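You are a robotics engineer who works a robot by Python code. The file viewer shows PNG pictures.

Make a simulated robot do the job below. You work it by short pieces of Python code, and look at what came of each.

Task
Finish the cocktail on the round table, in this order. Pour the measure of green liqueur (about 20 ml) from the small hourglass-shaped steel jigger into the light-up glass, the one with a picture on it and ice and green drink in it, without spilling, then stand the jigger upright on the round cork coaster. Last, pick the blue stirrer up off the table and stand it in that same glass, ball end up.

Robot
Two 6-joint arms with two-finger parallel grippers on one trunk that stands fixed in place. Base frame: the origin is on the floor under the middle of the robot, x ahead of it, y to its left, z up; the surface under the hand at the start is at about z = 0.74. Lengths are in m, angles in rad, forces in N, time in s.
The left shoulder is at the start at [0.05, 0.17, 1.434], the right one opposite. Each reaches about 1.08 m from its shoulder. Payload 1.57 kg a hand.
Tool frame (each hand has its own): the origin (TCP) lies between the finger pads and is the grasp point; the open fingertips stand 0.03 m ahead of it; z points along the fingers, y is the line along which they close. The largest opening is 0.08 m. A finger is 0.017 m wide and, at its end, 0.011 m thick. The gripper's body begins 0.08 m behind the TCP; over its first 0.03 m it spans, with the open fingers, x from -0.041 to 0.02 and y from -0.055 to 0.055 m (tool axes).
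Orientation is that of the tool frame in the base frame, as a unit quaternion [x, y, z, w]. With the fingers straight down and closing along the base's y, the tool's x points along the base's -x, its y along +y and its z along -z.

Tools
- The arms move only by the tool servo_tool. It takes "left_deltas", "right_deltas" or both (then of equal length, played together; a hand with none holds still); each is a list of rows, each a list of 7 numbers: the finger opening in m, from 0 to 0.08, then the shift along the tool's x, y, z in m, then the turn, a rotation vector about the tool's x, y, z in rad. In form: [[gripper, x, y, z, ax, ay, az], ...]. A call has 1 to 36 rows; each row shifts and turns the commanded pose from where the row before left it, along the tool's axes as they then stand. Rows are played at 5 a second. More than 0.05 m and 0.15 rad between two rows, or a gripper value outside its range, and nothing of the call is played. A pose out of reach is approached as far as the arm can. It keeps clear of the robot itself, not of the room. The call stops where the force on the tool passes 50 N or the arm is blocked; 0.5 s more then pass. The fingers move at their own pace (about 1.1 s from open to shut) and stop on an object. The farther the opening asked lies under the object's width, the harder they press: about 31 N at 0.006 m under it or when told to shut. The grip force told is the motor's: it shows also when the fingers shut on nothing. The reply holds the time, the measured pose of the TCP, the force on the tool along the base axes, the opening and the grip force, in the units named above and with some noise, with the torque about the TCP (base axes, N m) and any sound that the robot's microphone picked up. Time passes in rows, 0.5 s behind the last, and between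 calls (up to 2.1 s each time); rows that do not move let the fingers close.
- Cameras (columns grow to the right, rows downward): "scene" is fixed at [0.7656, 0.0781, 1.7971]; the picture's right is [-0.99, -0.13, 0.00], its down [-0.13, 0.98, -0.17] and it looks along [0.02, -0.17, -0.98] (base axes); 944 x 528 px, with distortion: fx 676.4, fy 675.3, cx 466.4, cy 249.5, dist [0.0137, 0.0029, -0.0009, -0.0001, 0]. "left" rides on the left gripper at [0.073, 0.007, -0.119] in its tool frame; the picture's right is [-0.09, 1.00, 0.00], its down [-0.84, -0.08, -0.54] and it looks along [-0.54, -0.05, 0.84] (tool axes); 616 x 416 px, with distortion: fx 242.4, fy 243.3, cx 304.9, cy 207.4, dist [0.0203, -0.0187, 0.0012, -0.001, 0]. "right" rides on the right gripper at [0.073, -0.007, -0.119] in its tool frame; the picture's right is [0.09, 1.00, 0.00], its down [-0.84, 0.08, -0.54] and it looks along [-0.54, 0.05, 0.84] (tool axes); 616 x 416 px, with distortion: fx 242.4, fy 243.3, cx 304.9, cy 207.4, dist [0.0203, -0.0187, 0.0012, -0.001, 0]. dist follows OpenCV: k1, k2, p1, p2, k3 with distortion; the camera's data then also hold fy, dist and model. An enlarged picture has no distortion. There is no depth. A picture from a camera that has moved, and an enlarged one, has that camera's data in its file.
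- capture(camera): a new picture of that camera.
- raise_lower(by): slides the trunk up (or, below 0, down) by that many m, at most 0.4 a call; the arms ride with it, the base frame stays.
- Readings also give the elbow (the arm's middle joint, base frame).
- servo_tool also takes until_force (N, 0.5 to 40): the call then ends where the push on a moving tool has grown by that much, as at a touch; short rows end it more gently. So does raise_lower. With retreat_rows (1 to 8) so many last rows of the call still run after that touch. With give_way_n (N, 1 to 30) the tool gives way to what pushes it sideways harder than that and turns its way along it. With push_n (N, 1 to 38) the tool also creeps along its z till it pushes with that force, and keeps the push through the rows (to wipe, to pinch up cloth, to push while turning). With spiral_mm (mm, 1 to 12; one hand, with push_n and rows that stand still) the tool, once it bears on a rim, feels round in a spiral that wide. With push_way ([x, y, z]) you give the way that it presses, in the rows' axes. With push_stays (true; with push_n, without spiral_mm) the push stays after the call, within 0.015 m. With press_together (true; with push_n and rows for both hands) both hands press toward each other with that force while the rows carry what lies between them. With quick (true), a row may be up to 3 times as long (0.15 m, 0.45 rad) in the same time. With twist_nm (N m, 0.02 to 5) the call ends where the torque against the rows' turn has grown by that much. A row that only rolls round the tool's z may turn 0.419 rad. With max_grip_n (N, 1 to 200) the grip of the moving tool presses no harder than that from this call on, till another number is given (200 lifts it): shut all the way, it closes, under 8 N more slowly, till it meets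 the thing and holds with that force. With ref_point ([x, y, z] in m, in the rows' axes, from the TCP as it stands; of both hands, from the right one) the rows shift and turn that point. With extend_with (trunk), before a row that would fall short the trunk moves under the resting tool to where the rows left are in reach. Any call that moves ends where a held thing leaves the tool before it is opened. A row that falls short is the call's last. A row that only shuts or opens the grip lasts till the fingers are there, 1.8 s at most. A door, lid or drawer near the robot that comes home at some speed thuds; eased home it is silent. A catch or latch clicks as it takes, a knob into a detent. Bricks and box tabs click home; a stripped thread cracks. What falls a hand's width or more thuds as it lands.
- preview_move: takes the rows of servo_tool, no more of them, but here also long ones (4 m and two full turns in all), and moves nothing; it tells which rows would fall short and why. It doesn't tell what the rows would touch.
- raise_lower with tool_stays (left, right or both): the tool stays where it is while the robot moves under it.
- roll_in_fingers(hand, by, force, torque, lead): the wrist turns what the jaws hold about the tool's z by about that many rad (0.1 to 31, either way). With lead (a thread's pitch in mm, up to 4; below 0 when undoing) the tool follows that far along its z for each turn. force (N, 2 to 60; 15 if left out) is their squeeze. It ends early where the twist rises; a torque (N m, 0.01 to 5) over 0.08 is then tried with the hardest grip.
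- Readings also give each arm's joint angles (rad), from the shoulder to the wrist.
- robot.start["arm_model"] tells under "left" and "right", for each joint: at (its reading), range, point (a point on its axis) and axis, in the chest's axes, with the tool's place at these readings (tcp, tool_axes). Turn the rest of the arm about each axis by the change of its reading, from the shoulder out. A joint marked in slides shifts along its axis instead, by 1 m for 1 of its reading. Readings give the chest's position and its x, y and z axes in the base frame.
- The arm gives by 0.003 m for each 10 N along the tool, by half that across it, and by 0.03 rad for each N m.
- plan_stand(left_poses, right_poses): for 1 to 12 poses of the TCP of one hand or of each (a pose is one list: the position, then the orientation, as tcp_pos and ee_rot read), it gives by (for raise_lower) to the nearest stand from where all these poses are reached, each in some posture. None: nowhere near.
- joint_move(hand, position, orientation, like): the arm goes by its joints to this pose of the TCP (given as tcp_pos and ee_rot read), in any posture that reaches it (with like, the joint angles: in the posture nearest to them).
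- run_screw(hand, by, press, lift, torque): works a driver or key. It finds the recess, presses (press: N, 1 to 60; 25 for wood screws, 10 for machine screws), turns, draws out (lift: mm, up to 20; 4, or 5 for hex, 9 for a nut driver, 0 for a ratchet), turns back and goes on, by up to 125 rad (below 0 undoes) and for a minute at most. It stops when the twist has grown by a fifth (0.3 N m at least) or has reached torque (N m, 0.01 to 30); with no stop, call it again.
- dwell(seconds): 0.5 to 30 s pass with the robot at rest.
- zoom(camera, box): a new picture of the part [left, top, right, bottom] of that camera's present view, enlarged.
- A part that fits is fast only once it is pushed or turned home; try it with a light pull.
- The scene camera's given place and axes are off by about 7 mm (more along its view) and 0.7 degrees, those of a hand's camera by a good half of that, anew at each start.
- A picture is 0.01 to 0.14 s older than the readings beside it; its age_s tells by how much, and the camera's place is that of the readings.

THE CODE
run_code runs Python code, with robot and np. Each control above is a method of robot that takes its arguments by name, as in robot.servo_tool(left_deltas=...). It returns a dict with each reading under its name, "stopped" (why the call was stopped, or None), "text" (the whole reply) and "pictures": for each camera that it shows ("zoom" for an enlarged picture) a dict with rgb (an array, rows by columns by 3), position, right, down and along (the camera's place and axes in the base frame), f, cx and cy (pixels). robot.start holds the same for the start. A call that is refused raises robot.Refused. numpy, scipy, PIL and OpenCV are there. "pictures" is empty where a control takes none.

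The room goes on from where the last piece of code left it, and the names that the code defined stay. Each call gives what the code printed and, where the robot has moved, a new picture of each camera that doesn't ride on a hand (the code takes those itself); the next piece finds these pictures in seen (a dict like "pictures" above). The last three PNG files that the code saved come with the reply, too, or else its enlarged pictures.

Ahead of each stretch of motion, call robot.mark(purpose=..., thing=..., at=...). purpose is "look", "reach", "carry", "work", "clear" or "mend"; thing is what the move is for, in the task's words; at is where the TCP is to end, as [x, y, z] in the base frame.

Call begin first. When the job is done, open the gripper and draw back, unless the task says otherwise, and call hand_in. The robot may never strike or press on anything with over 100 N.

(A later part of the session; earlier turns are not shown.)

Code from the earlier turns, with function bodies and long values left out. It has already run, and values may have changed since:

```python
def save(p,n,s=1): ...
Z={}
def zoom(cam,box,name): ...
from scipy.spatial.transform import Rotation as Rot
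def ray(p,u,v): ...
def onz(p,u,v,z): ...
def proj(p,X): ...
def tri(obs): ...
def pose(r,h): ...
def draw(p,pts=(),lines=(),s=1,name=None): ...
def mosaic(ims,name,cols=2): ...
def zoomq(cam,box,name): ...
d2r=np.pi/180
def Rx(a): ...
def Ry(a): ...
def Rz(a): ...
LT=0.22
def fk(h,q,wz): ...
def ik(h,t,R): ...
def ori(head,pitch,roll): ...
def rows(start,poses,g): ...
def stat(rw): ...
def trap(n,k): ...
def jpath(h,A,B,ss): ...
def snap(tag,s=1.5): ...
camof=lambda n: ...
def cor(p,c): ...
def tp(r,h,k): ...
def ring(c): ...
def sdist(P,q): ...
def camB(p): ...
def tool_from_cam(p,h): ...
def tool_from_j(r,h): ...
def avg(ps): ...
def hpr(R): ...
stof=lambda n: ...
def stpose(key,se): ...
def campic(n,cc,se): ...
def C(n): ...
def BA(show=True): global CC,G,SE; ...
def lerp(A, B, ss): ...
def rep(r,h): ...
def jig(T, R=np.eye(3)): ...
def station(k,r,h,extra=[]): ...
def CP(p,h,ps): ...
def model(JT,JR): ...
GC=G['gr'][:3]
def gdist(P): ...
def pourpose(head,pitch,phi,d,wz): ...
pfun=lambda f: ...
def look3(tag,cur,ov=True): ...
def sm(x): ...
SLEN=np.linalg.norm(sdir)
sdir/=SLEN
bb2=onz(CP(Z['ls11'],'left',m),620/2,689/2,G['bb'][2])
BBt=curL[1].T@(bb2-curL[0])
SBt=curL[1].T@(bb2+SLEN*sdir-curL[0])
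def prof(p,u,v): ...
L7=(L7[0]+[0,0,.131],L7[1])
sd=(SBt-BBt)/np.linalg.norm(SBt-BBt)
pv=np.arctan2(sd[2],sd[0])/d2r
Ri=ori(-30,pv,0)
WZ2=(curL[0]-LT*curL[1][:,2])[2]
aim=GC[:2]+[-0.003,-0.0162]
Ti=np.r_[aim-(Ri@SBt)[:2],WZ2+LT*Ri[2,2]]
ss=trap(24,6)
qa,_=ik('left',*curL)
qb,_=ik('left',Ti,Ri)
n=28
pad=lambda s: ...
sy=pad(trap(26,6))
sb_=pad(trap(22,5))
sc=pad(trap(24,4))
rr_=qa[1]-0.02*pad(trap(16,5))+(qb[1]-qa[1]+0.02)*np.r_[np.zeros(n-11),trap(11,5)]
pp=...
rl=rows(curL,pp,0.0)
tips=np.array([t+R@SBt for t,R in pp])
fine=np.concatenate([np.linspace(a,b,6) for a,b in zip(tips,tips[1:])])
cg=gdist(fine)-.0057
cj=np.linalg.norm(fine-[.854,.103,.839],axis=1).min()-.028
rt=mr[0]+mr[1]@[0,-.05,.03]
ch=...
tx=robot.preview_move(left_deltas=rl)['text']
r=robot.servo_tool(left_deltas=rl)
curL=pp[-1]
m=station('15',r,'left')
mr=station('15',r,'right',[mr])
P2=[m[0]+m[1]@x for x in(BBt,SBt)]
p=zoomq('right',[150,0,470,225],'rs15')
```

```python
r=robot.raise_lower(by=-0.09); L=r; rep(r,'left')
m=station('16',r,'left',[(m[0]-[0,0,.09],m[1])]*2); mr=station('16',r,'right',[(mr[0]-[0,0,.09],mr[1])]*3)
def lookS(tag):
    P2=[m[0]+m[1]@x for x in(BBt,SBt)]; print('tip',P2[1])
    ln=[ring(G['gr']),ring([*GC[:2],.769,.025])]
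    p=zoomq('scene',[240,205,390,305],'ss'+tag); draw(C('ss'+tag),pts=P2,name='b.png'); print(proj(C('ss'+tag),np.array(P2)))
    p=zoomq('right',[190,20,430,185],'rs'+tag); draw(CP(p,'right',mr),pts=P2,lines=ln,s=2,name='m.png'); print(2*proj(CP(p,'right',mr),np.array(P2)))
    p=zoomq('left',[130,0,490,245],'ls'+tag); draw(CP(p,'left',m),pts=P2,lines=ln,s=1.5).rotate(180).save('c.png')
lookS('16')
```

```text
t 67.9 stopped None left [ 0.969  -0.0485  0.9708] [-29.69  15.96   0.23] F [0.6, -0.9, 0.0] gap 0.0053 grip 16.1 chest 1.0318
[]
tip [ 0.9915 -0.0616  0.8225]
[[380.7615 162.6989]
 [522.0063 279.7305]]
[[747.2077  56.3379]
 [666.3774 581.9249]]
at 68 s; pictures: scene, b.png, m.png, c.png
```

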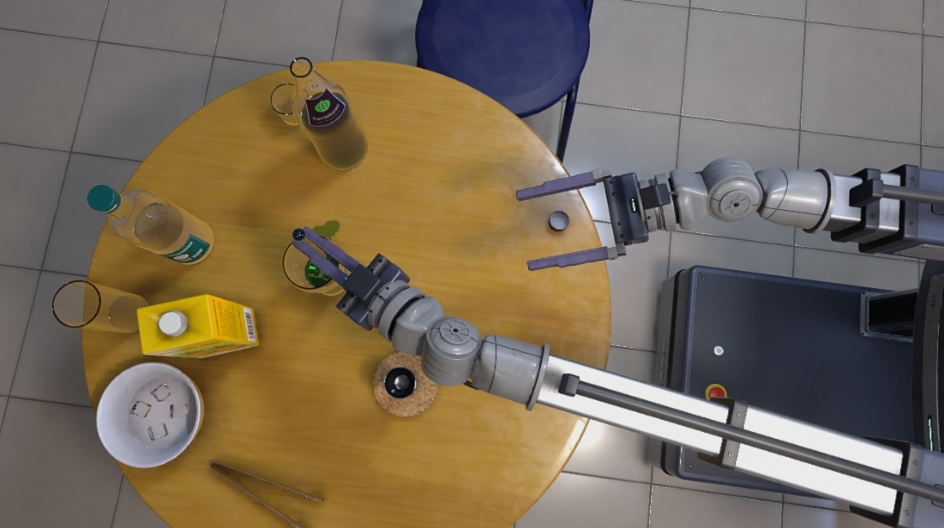

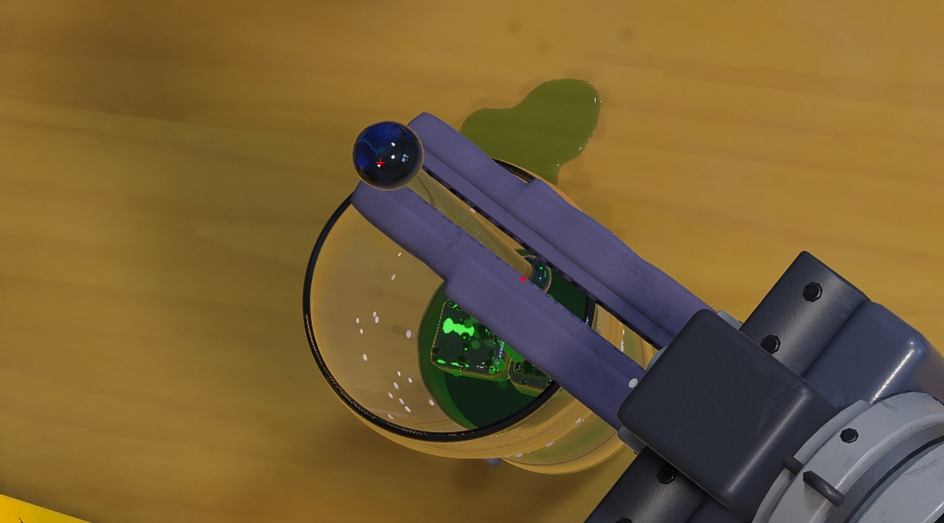

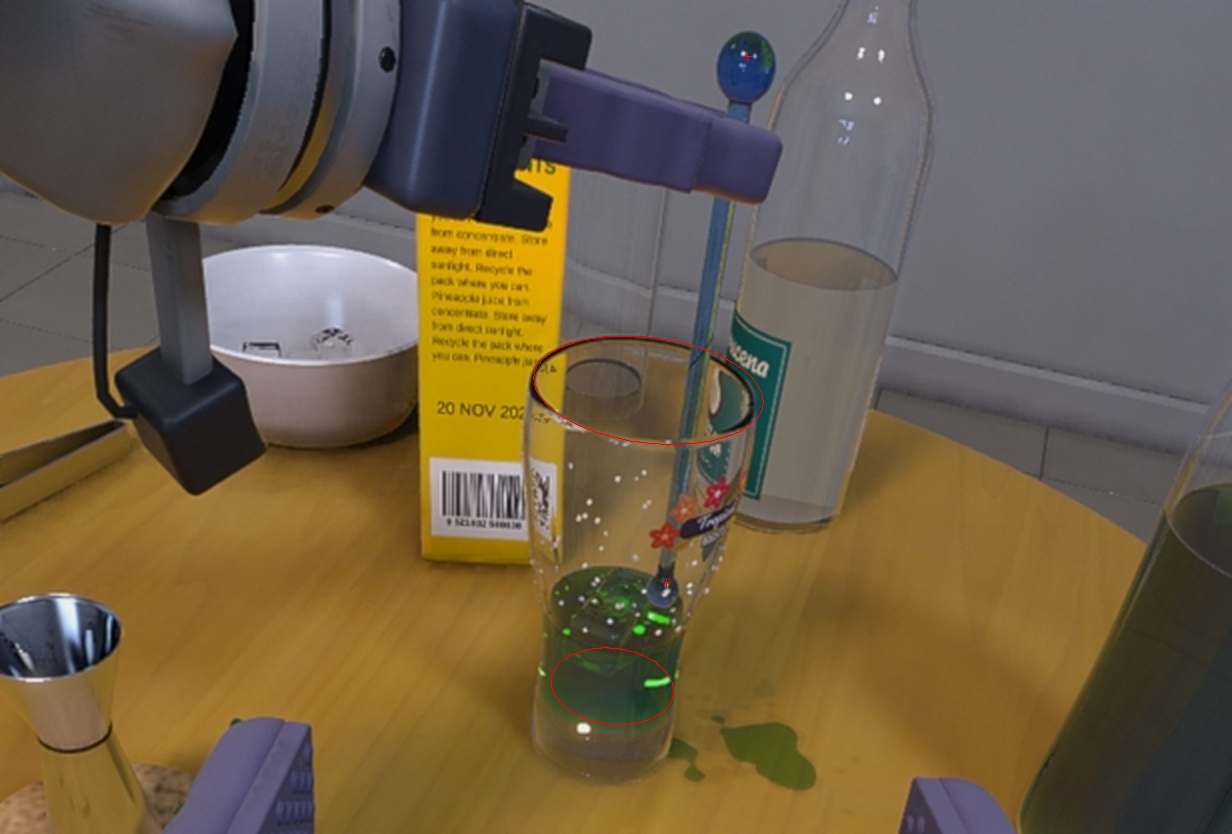

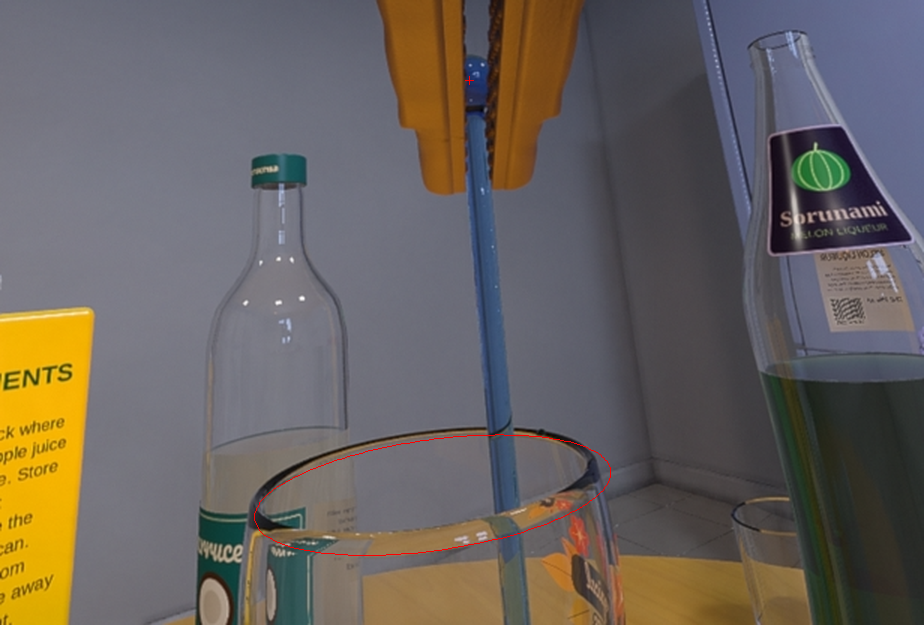

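```python
tipS=onz(C('ss16'),531,274,0.821); off=tipS[:2]-GC[:2]; print(off,np.hypot(*off))
u=off/np.hypot(*off); shift=u*0.0158-off
R2=Rot.from_rotvec(np.cross([0,0,1],np.r_[u,0])*6.3*d2r).as_matrix()@m[1]
wz=(m[0]-LT*m[1][:,2])[2]; tip0=m[0]+m[1]@SBt
T2=np.r_[tip0[:2]+shift-(R2@SBt)[:2],wz+LT*R2[2,2]]; print(T2,T2+R2@SBt,hpr(R2))
rl=rows(m,lerp(m,(T2,R2),trap(4,2)),0.0)
r=robot.servo_tool(left_deltas=rl); L=r; rep(r,'left')
m=station('17',r,'left',[(T2,R2)]); tz=(m[0]+m[1]@SBt)[2]; print(m[0]+m[1]@SBt)
dn=tz-0.7745; c0=r['chest position'][2]
r=robot.raise_lower(by=-float(dn),until_force=2); L=r; rep(r,'left')
if r['stopped']: dn=c0-r['chest position'][2]
m=station('18',r,'left',[(m[0]-[0,0,dn],m[1])]); mr=station('18',r,'right',[(mr[0]-[0,0,dn],mr[1])]*2)
lookS('18')
```

```text
[-0.0041 -0.0183] 0.018757716139336213
[ 0.9662 -0.0624  0.9645] [ 0.9922 -0.0587  0.8161] [-27.95  17.68   6.51]
t 69.2 stopped None left [ 0.967  -0.0615  0.9642] [-28.15  17.76   6.25] F [-0.6, -0.3, 0.4] gap 0.0053 grip 16.3 chest 1.0317
[]
[ 0.9918 -0.0588  0.8164]
t 72.3 stopped None left [ 0.9656 -0.0613  0.9221] [-28.14  17.89   6.4 ] F [-0.2, -0.6, -0.9] gap 0.0053 grip 16.0 chest 0.9909
[]
tip [ 0.9918 -0.0584  0.7742]
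[[451.1508 149.106 ]
 [553.3528 317.9367]]
[[790.5605 102.1641]
 [656.8693 594.3034]]
at 72 s; pictures: scene, b.png, m.png, c.png
```

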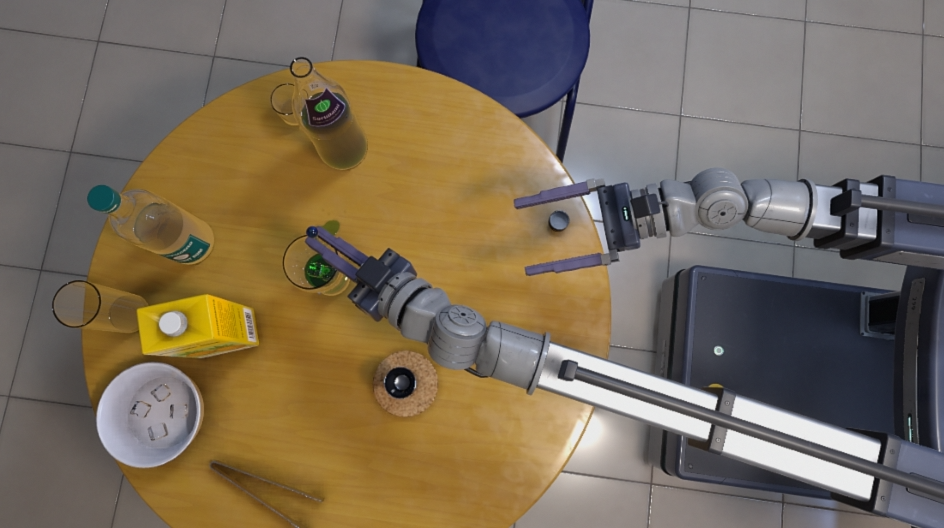

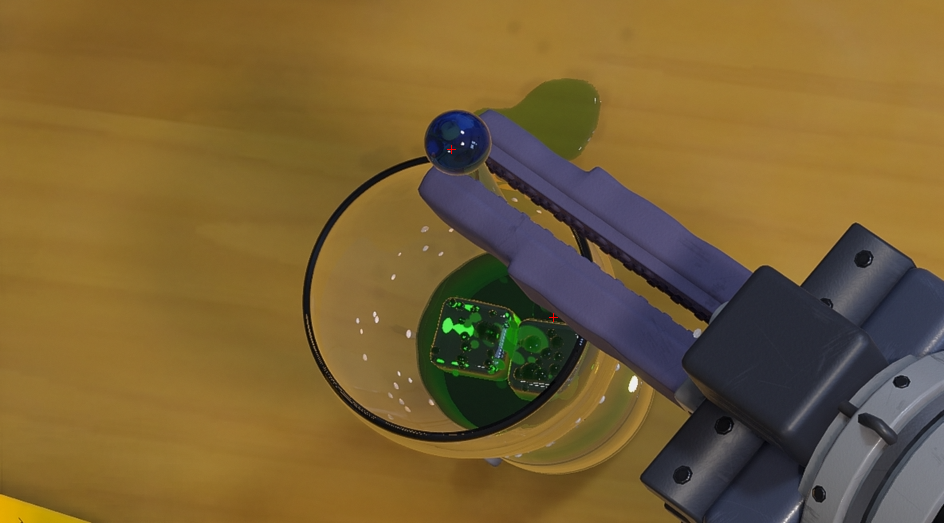

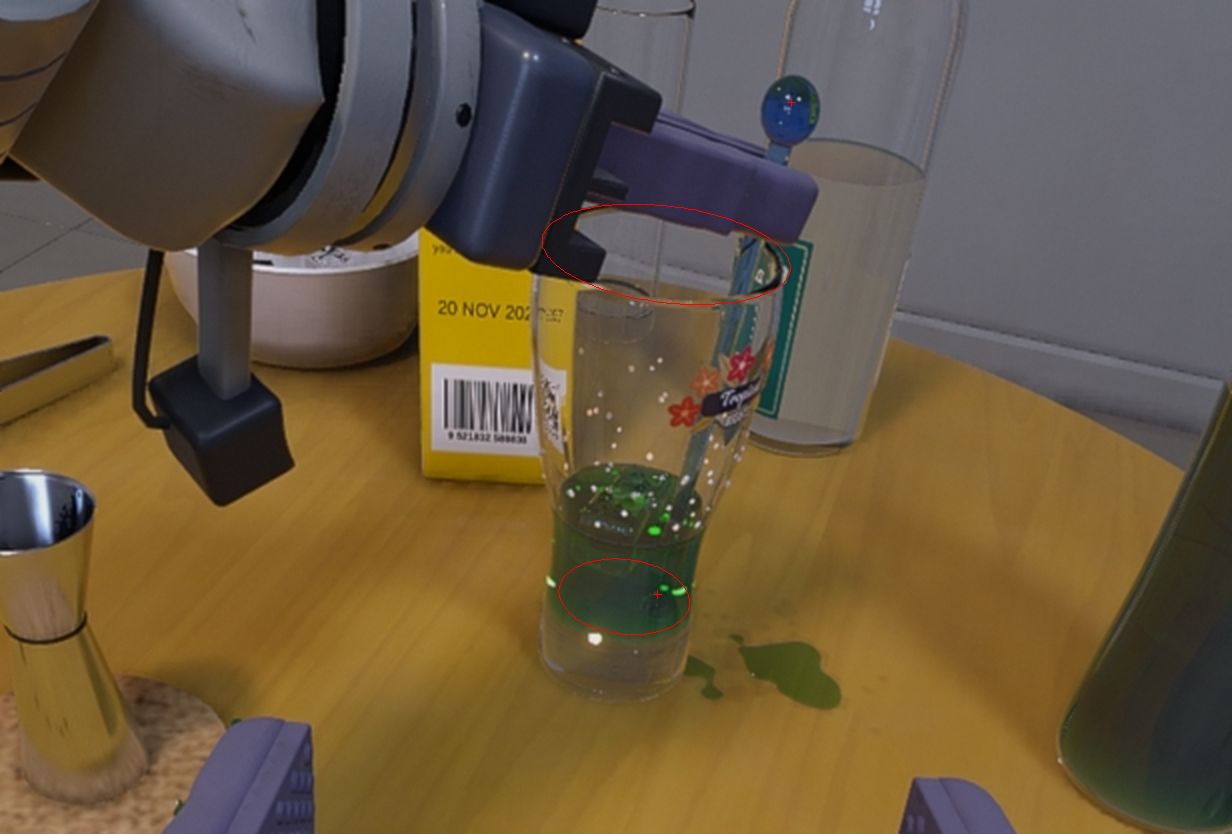

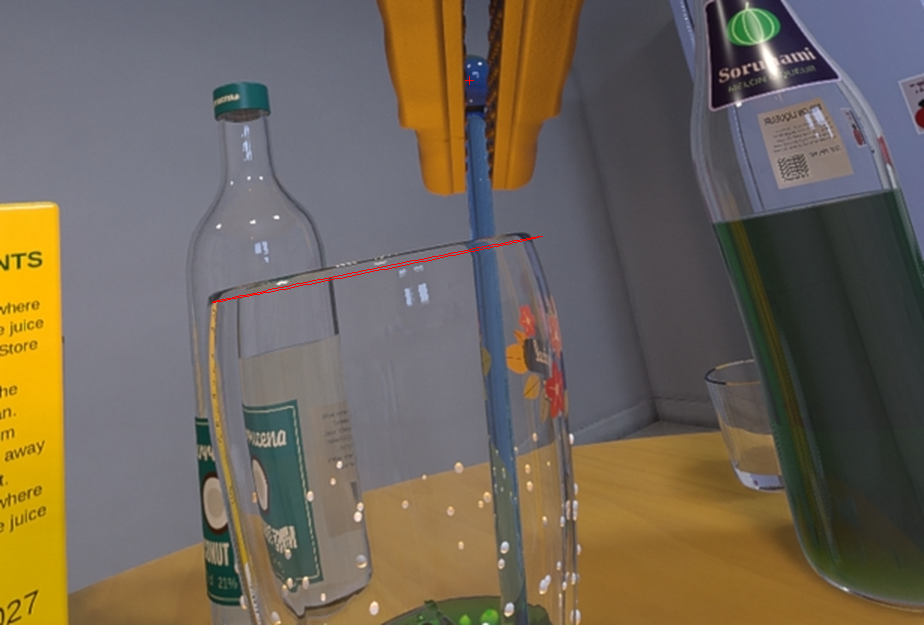

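```python
r=robot.raise_lower(by=-0.005,until_force=2); L=r; rep(r,'left')
m=station('19',r,'left'); mr=station('19',r,'right')
lookS('19')
```

```text
t 73.2 stopped the force on the tool changed by as much as was asked; the commanded pose is now the measured one left [ 0.9658 -0.0615  0.9217] [-28.05  17.78   6.35] F [-0.2, 0.5, 0.6] gap 0.0053 grip 15.8 chest 0.9888
['stopped: the force on the tool changed by as much as was asked; the commanded pose is now the measured one']
tip [ 0.9919 -0.0588  0.7736]
[[452.3633 148.5771]
 [553.5108 316.5182]]
[[791.2549 102.2494]
 [658.4101 594.3593]]
at 73 s; pictures: scene, b.png, m.png, c.png
```

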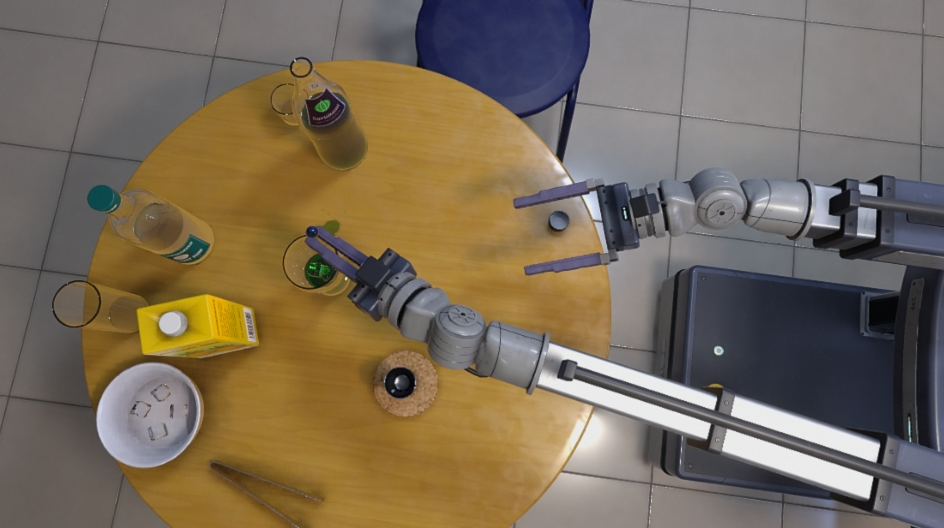

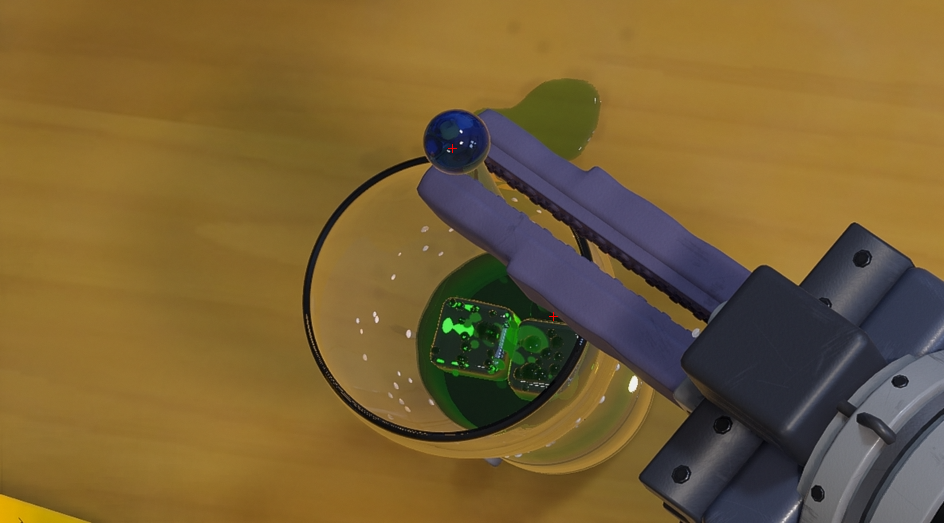

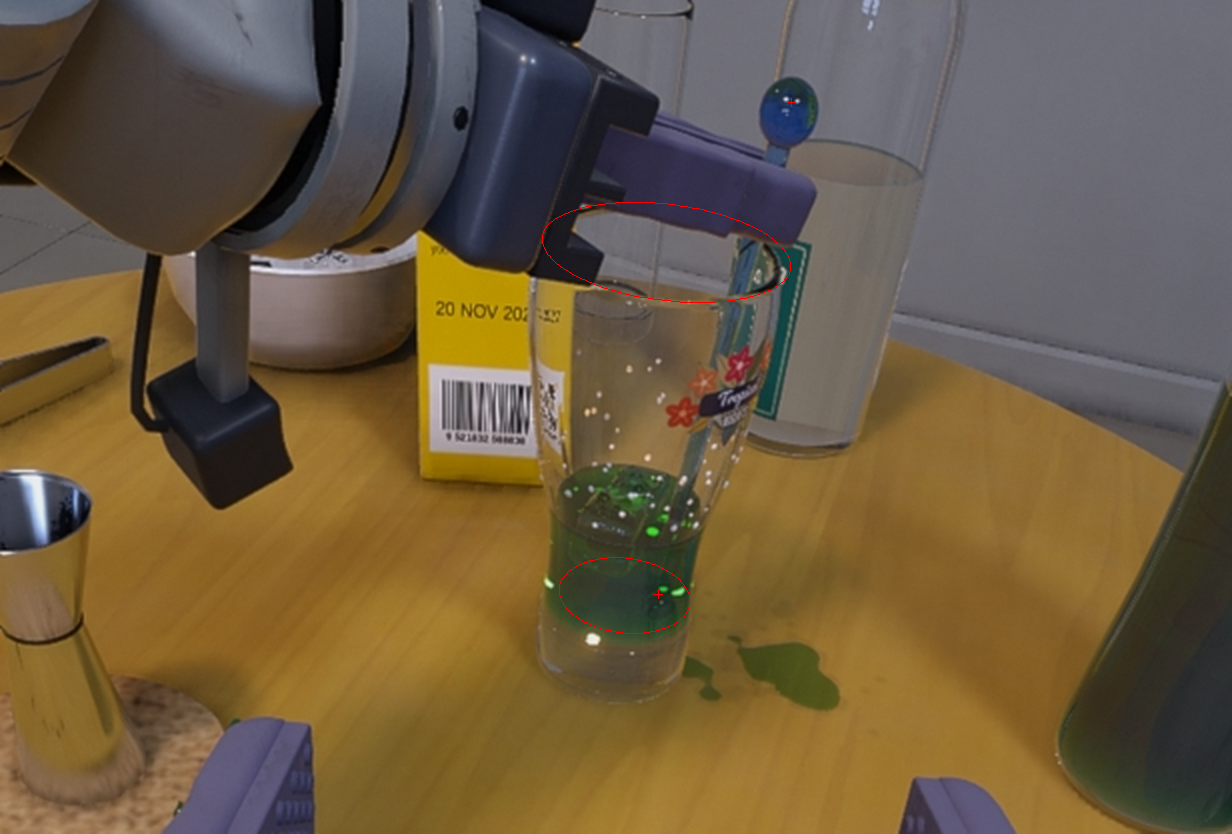

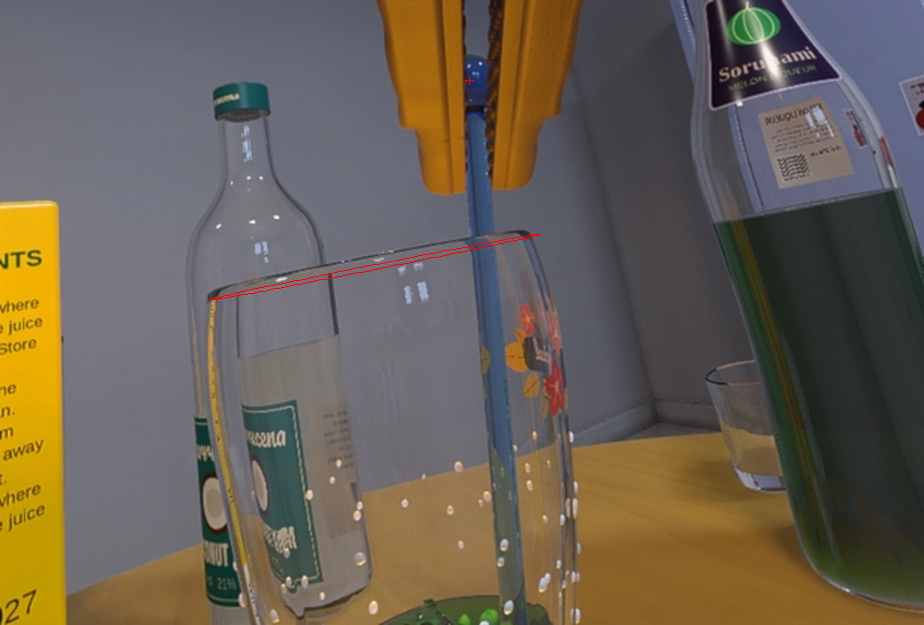

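```python
Re=ori(-28,12,0); We=m[0]-LT*m[1][:,2]+[-0.10,0.08,0]; Te=We+LT*Re[:,2]
pp=lerp(m,(Te,Re),trap(10,4))
rl=[[g,0,0,0,0,0,0] for g in(0.013,0.032)]+rows(m,pp,np.linspace(0.035,0.08,10)); print(stat(rl))
tx=robot.preview_move(left_deltas=rl)['text']; print(tx); assert 'every row' in tx
robot.mark(purpose='clear',thing='blue stirrer',at=Te.tolist())
r=robot.servo_tool(left_deltas=rl); L=r; rep(r,'left')
p=zoomq('scene',[240,205,390,305],'sE'); draw(p,name='b.png')
p=zoomq('right',[130,10,440,220],'rE'); draw(p,s=2,name='m.png')
p=zoomq('left',[110,0,470,245],'lE'); draw(p,s=1.5).rotate(180).save('c.png')
```

```text
(12, np.float64(0.0208), np.float64(0.0249))
every row is in reach
t 77.2 stopped None left [0.8718 0.0179 0.9428] [-28.17  12.01  -0.17] F [0.0, 0.2, 0.0] gap 0.0799 grip 0.0 chest 0.9888
[]
at 77 s; pictures: scene, b.png, m.png, c.png
```

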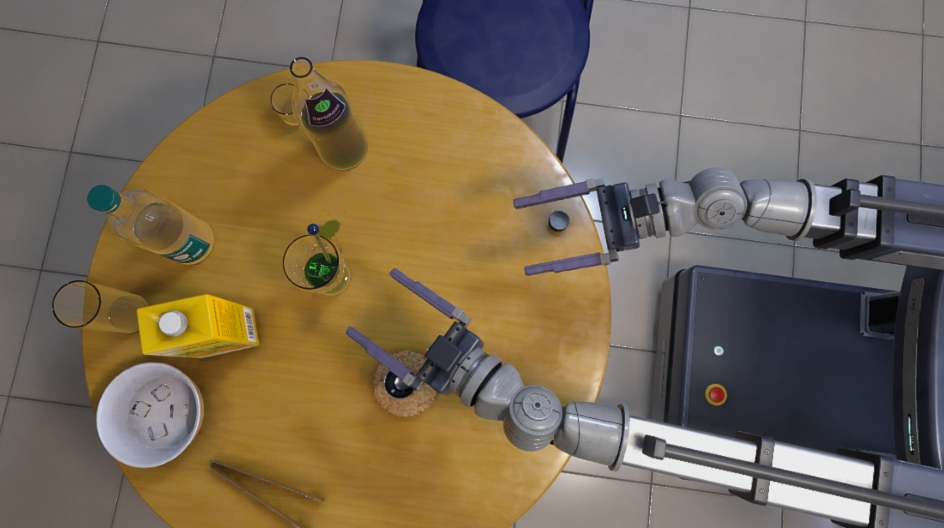

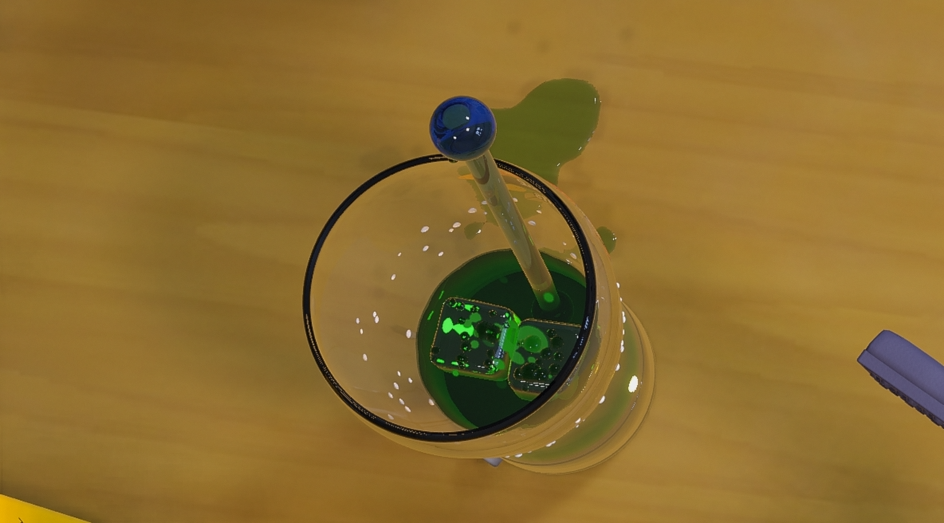

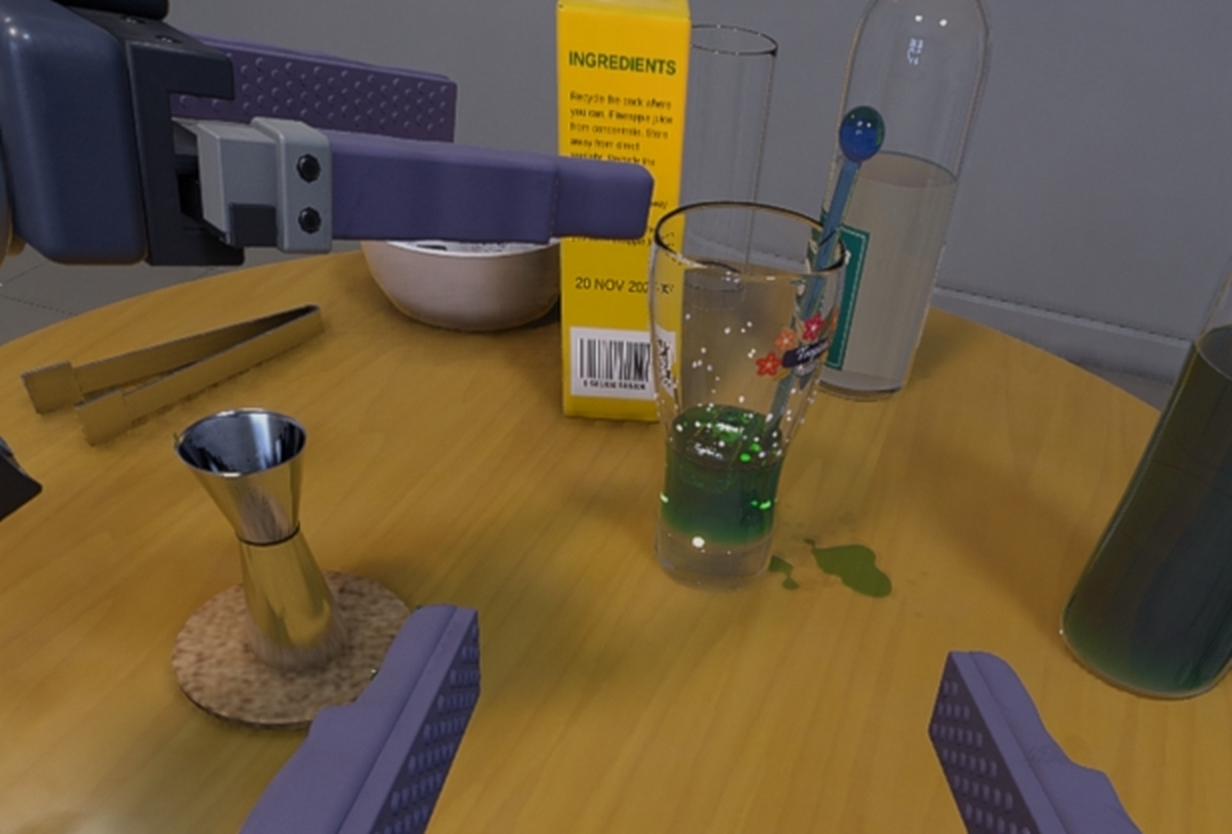

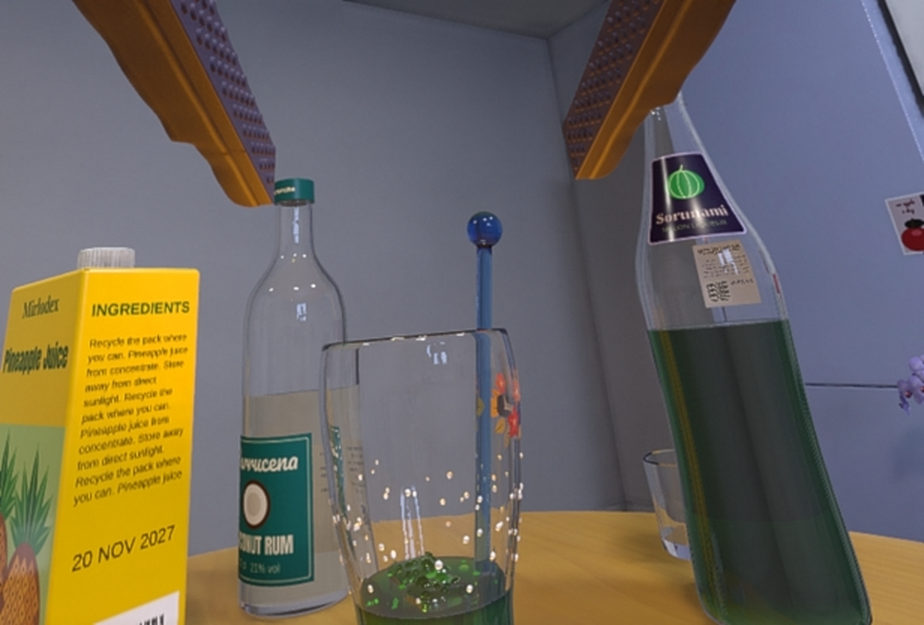

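Request:
hand_in()

```text
Handed in.
```

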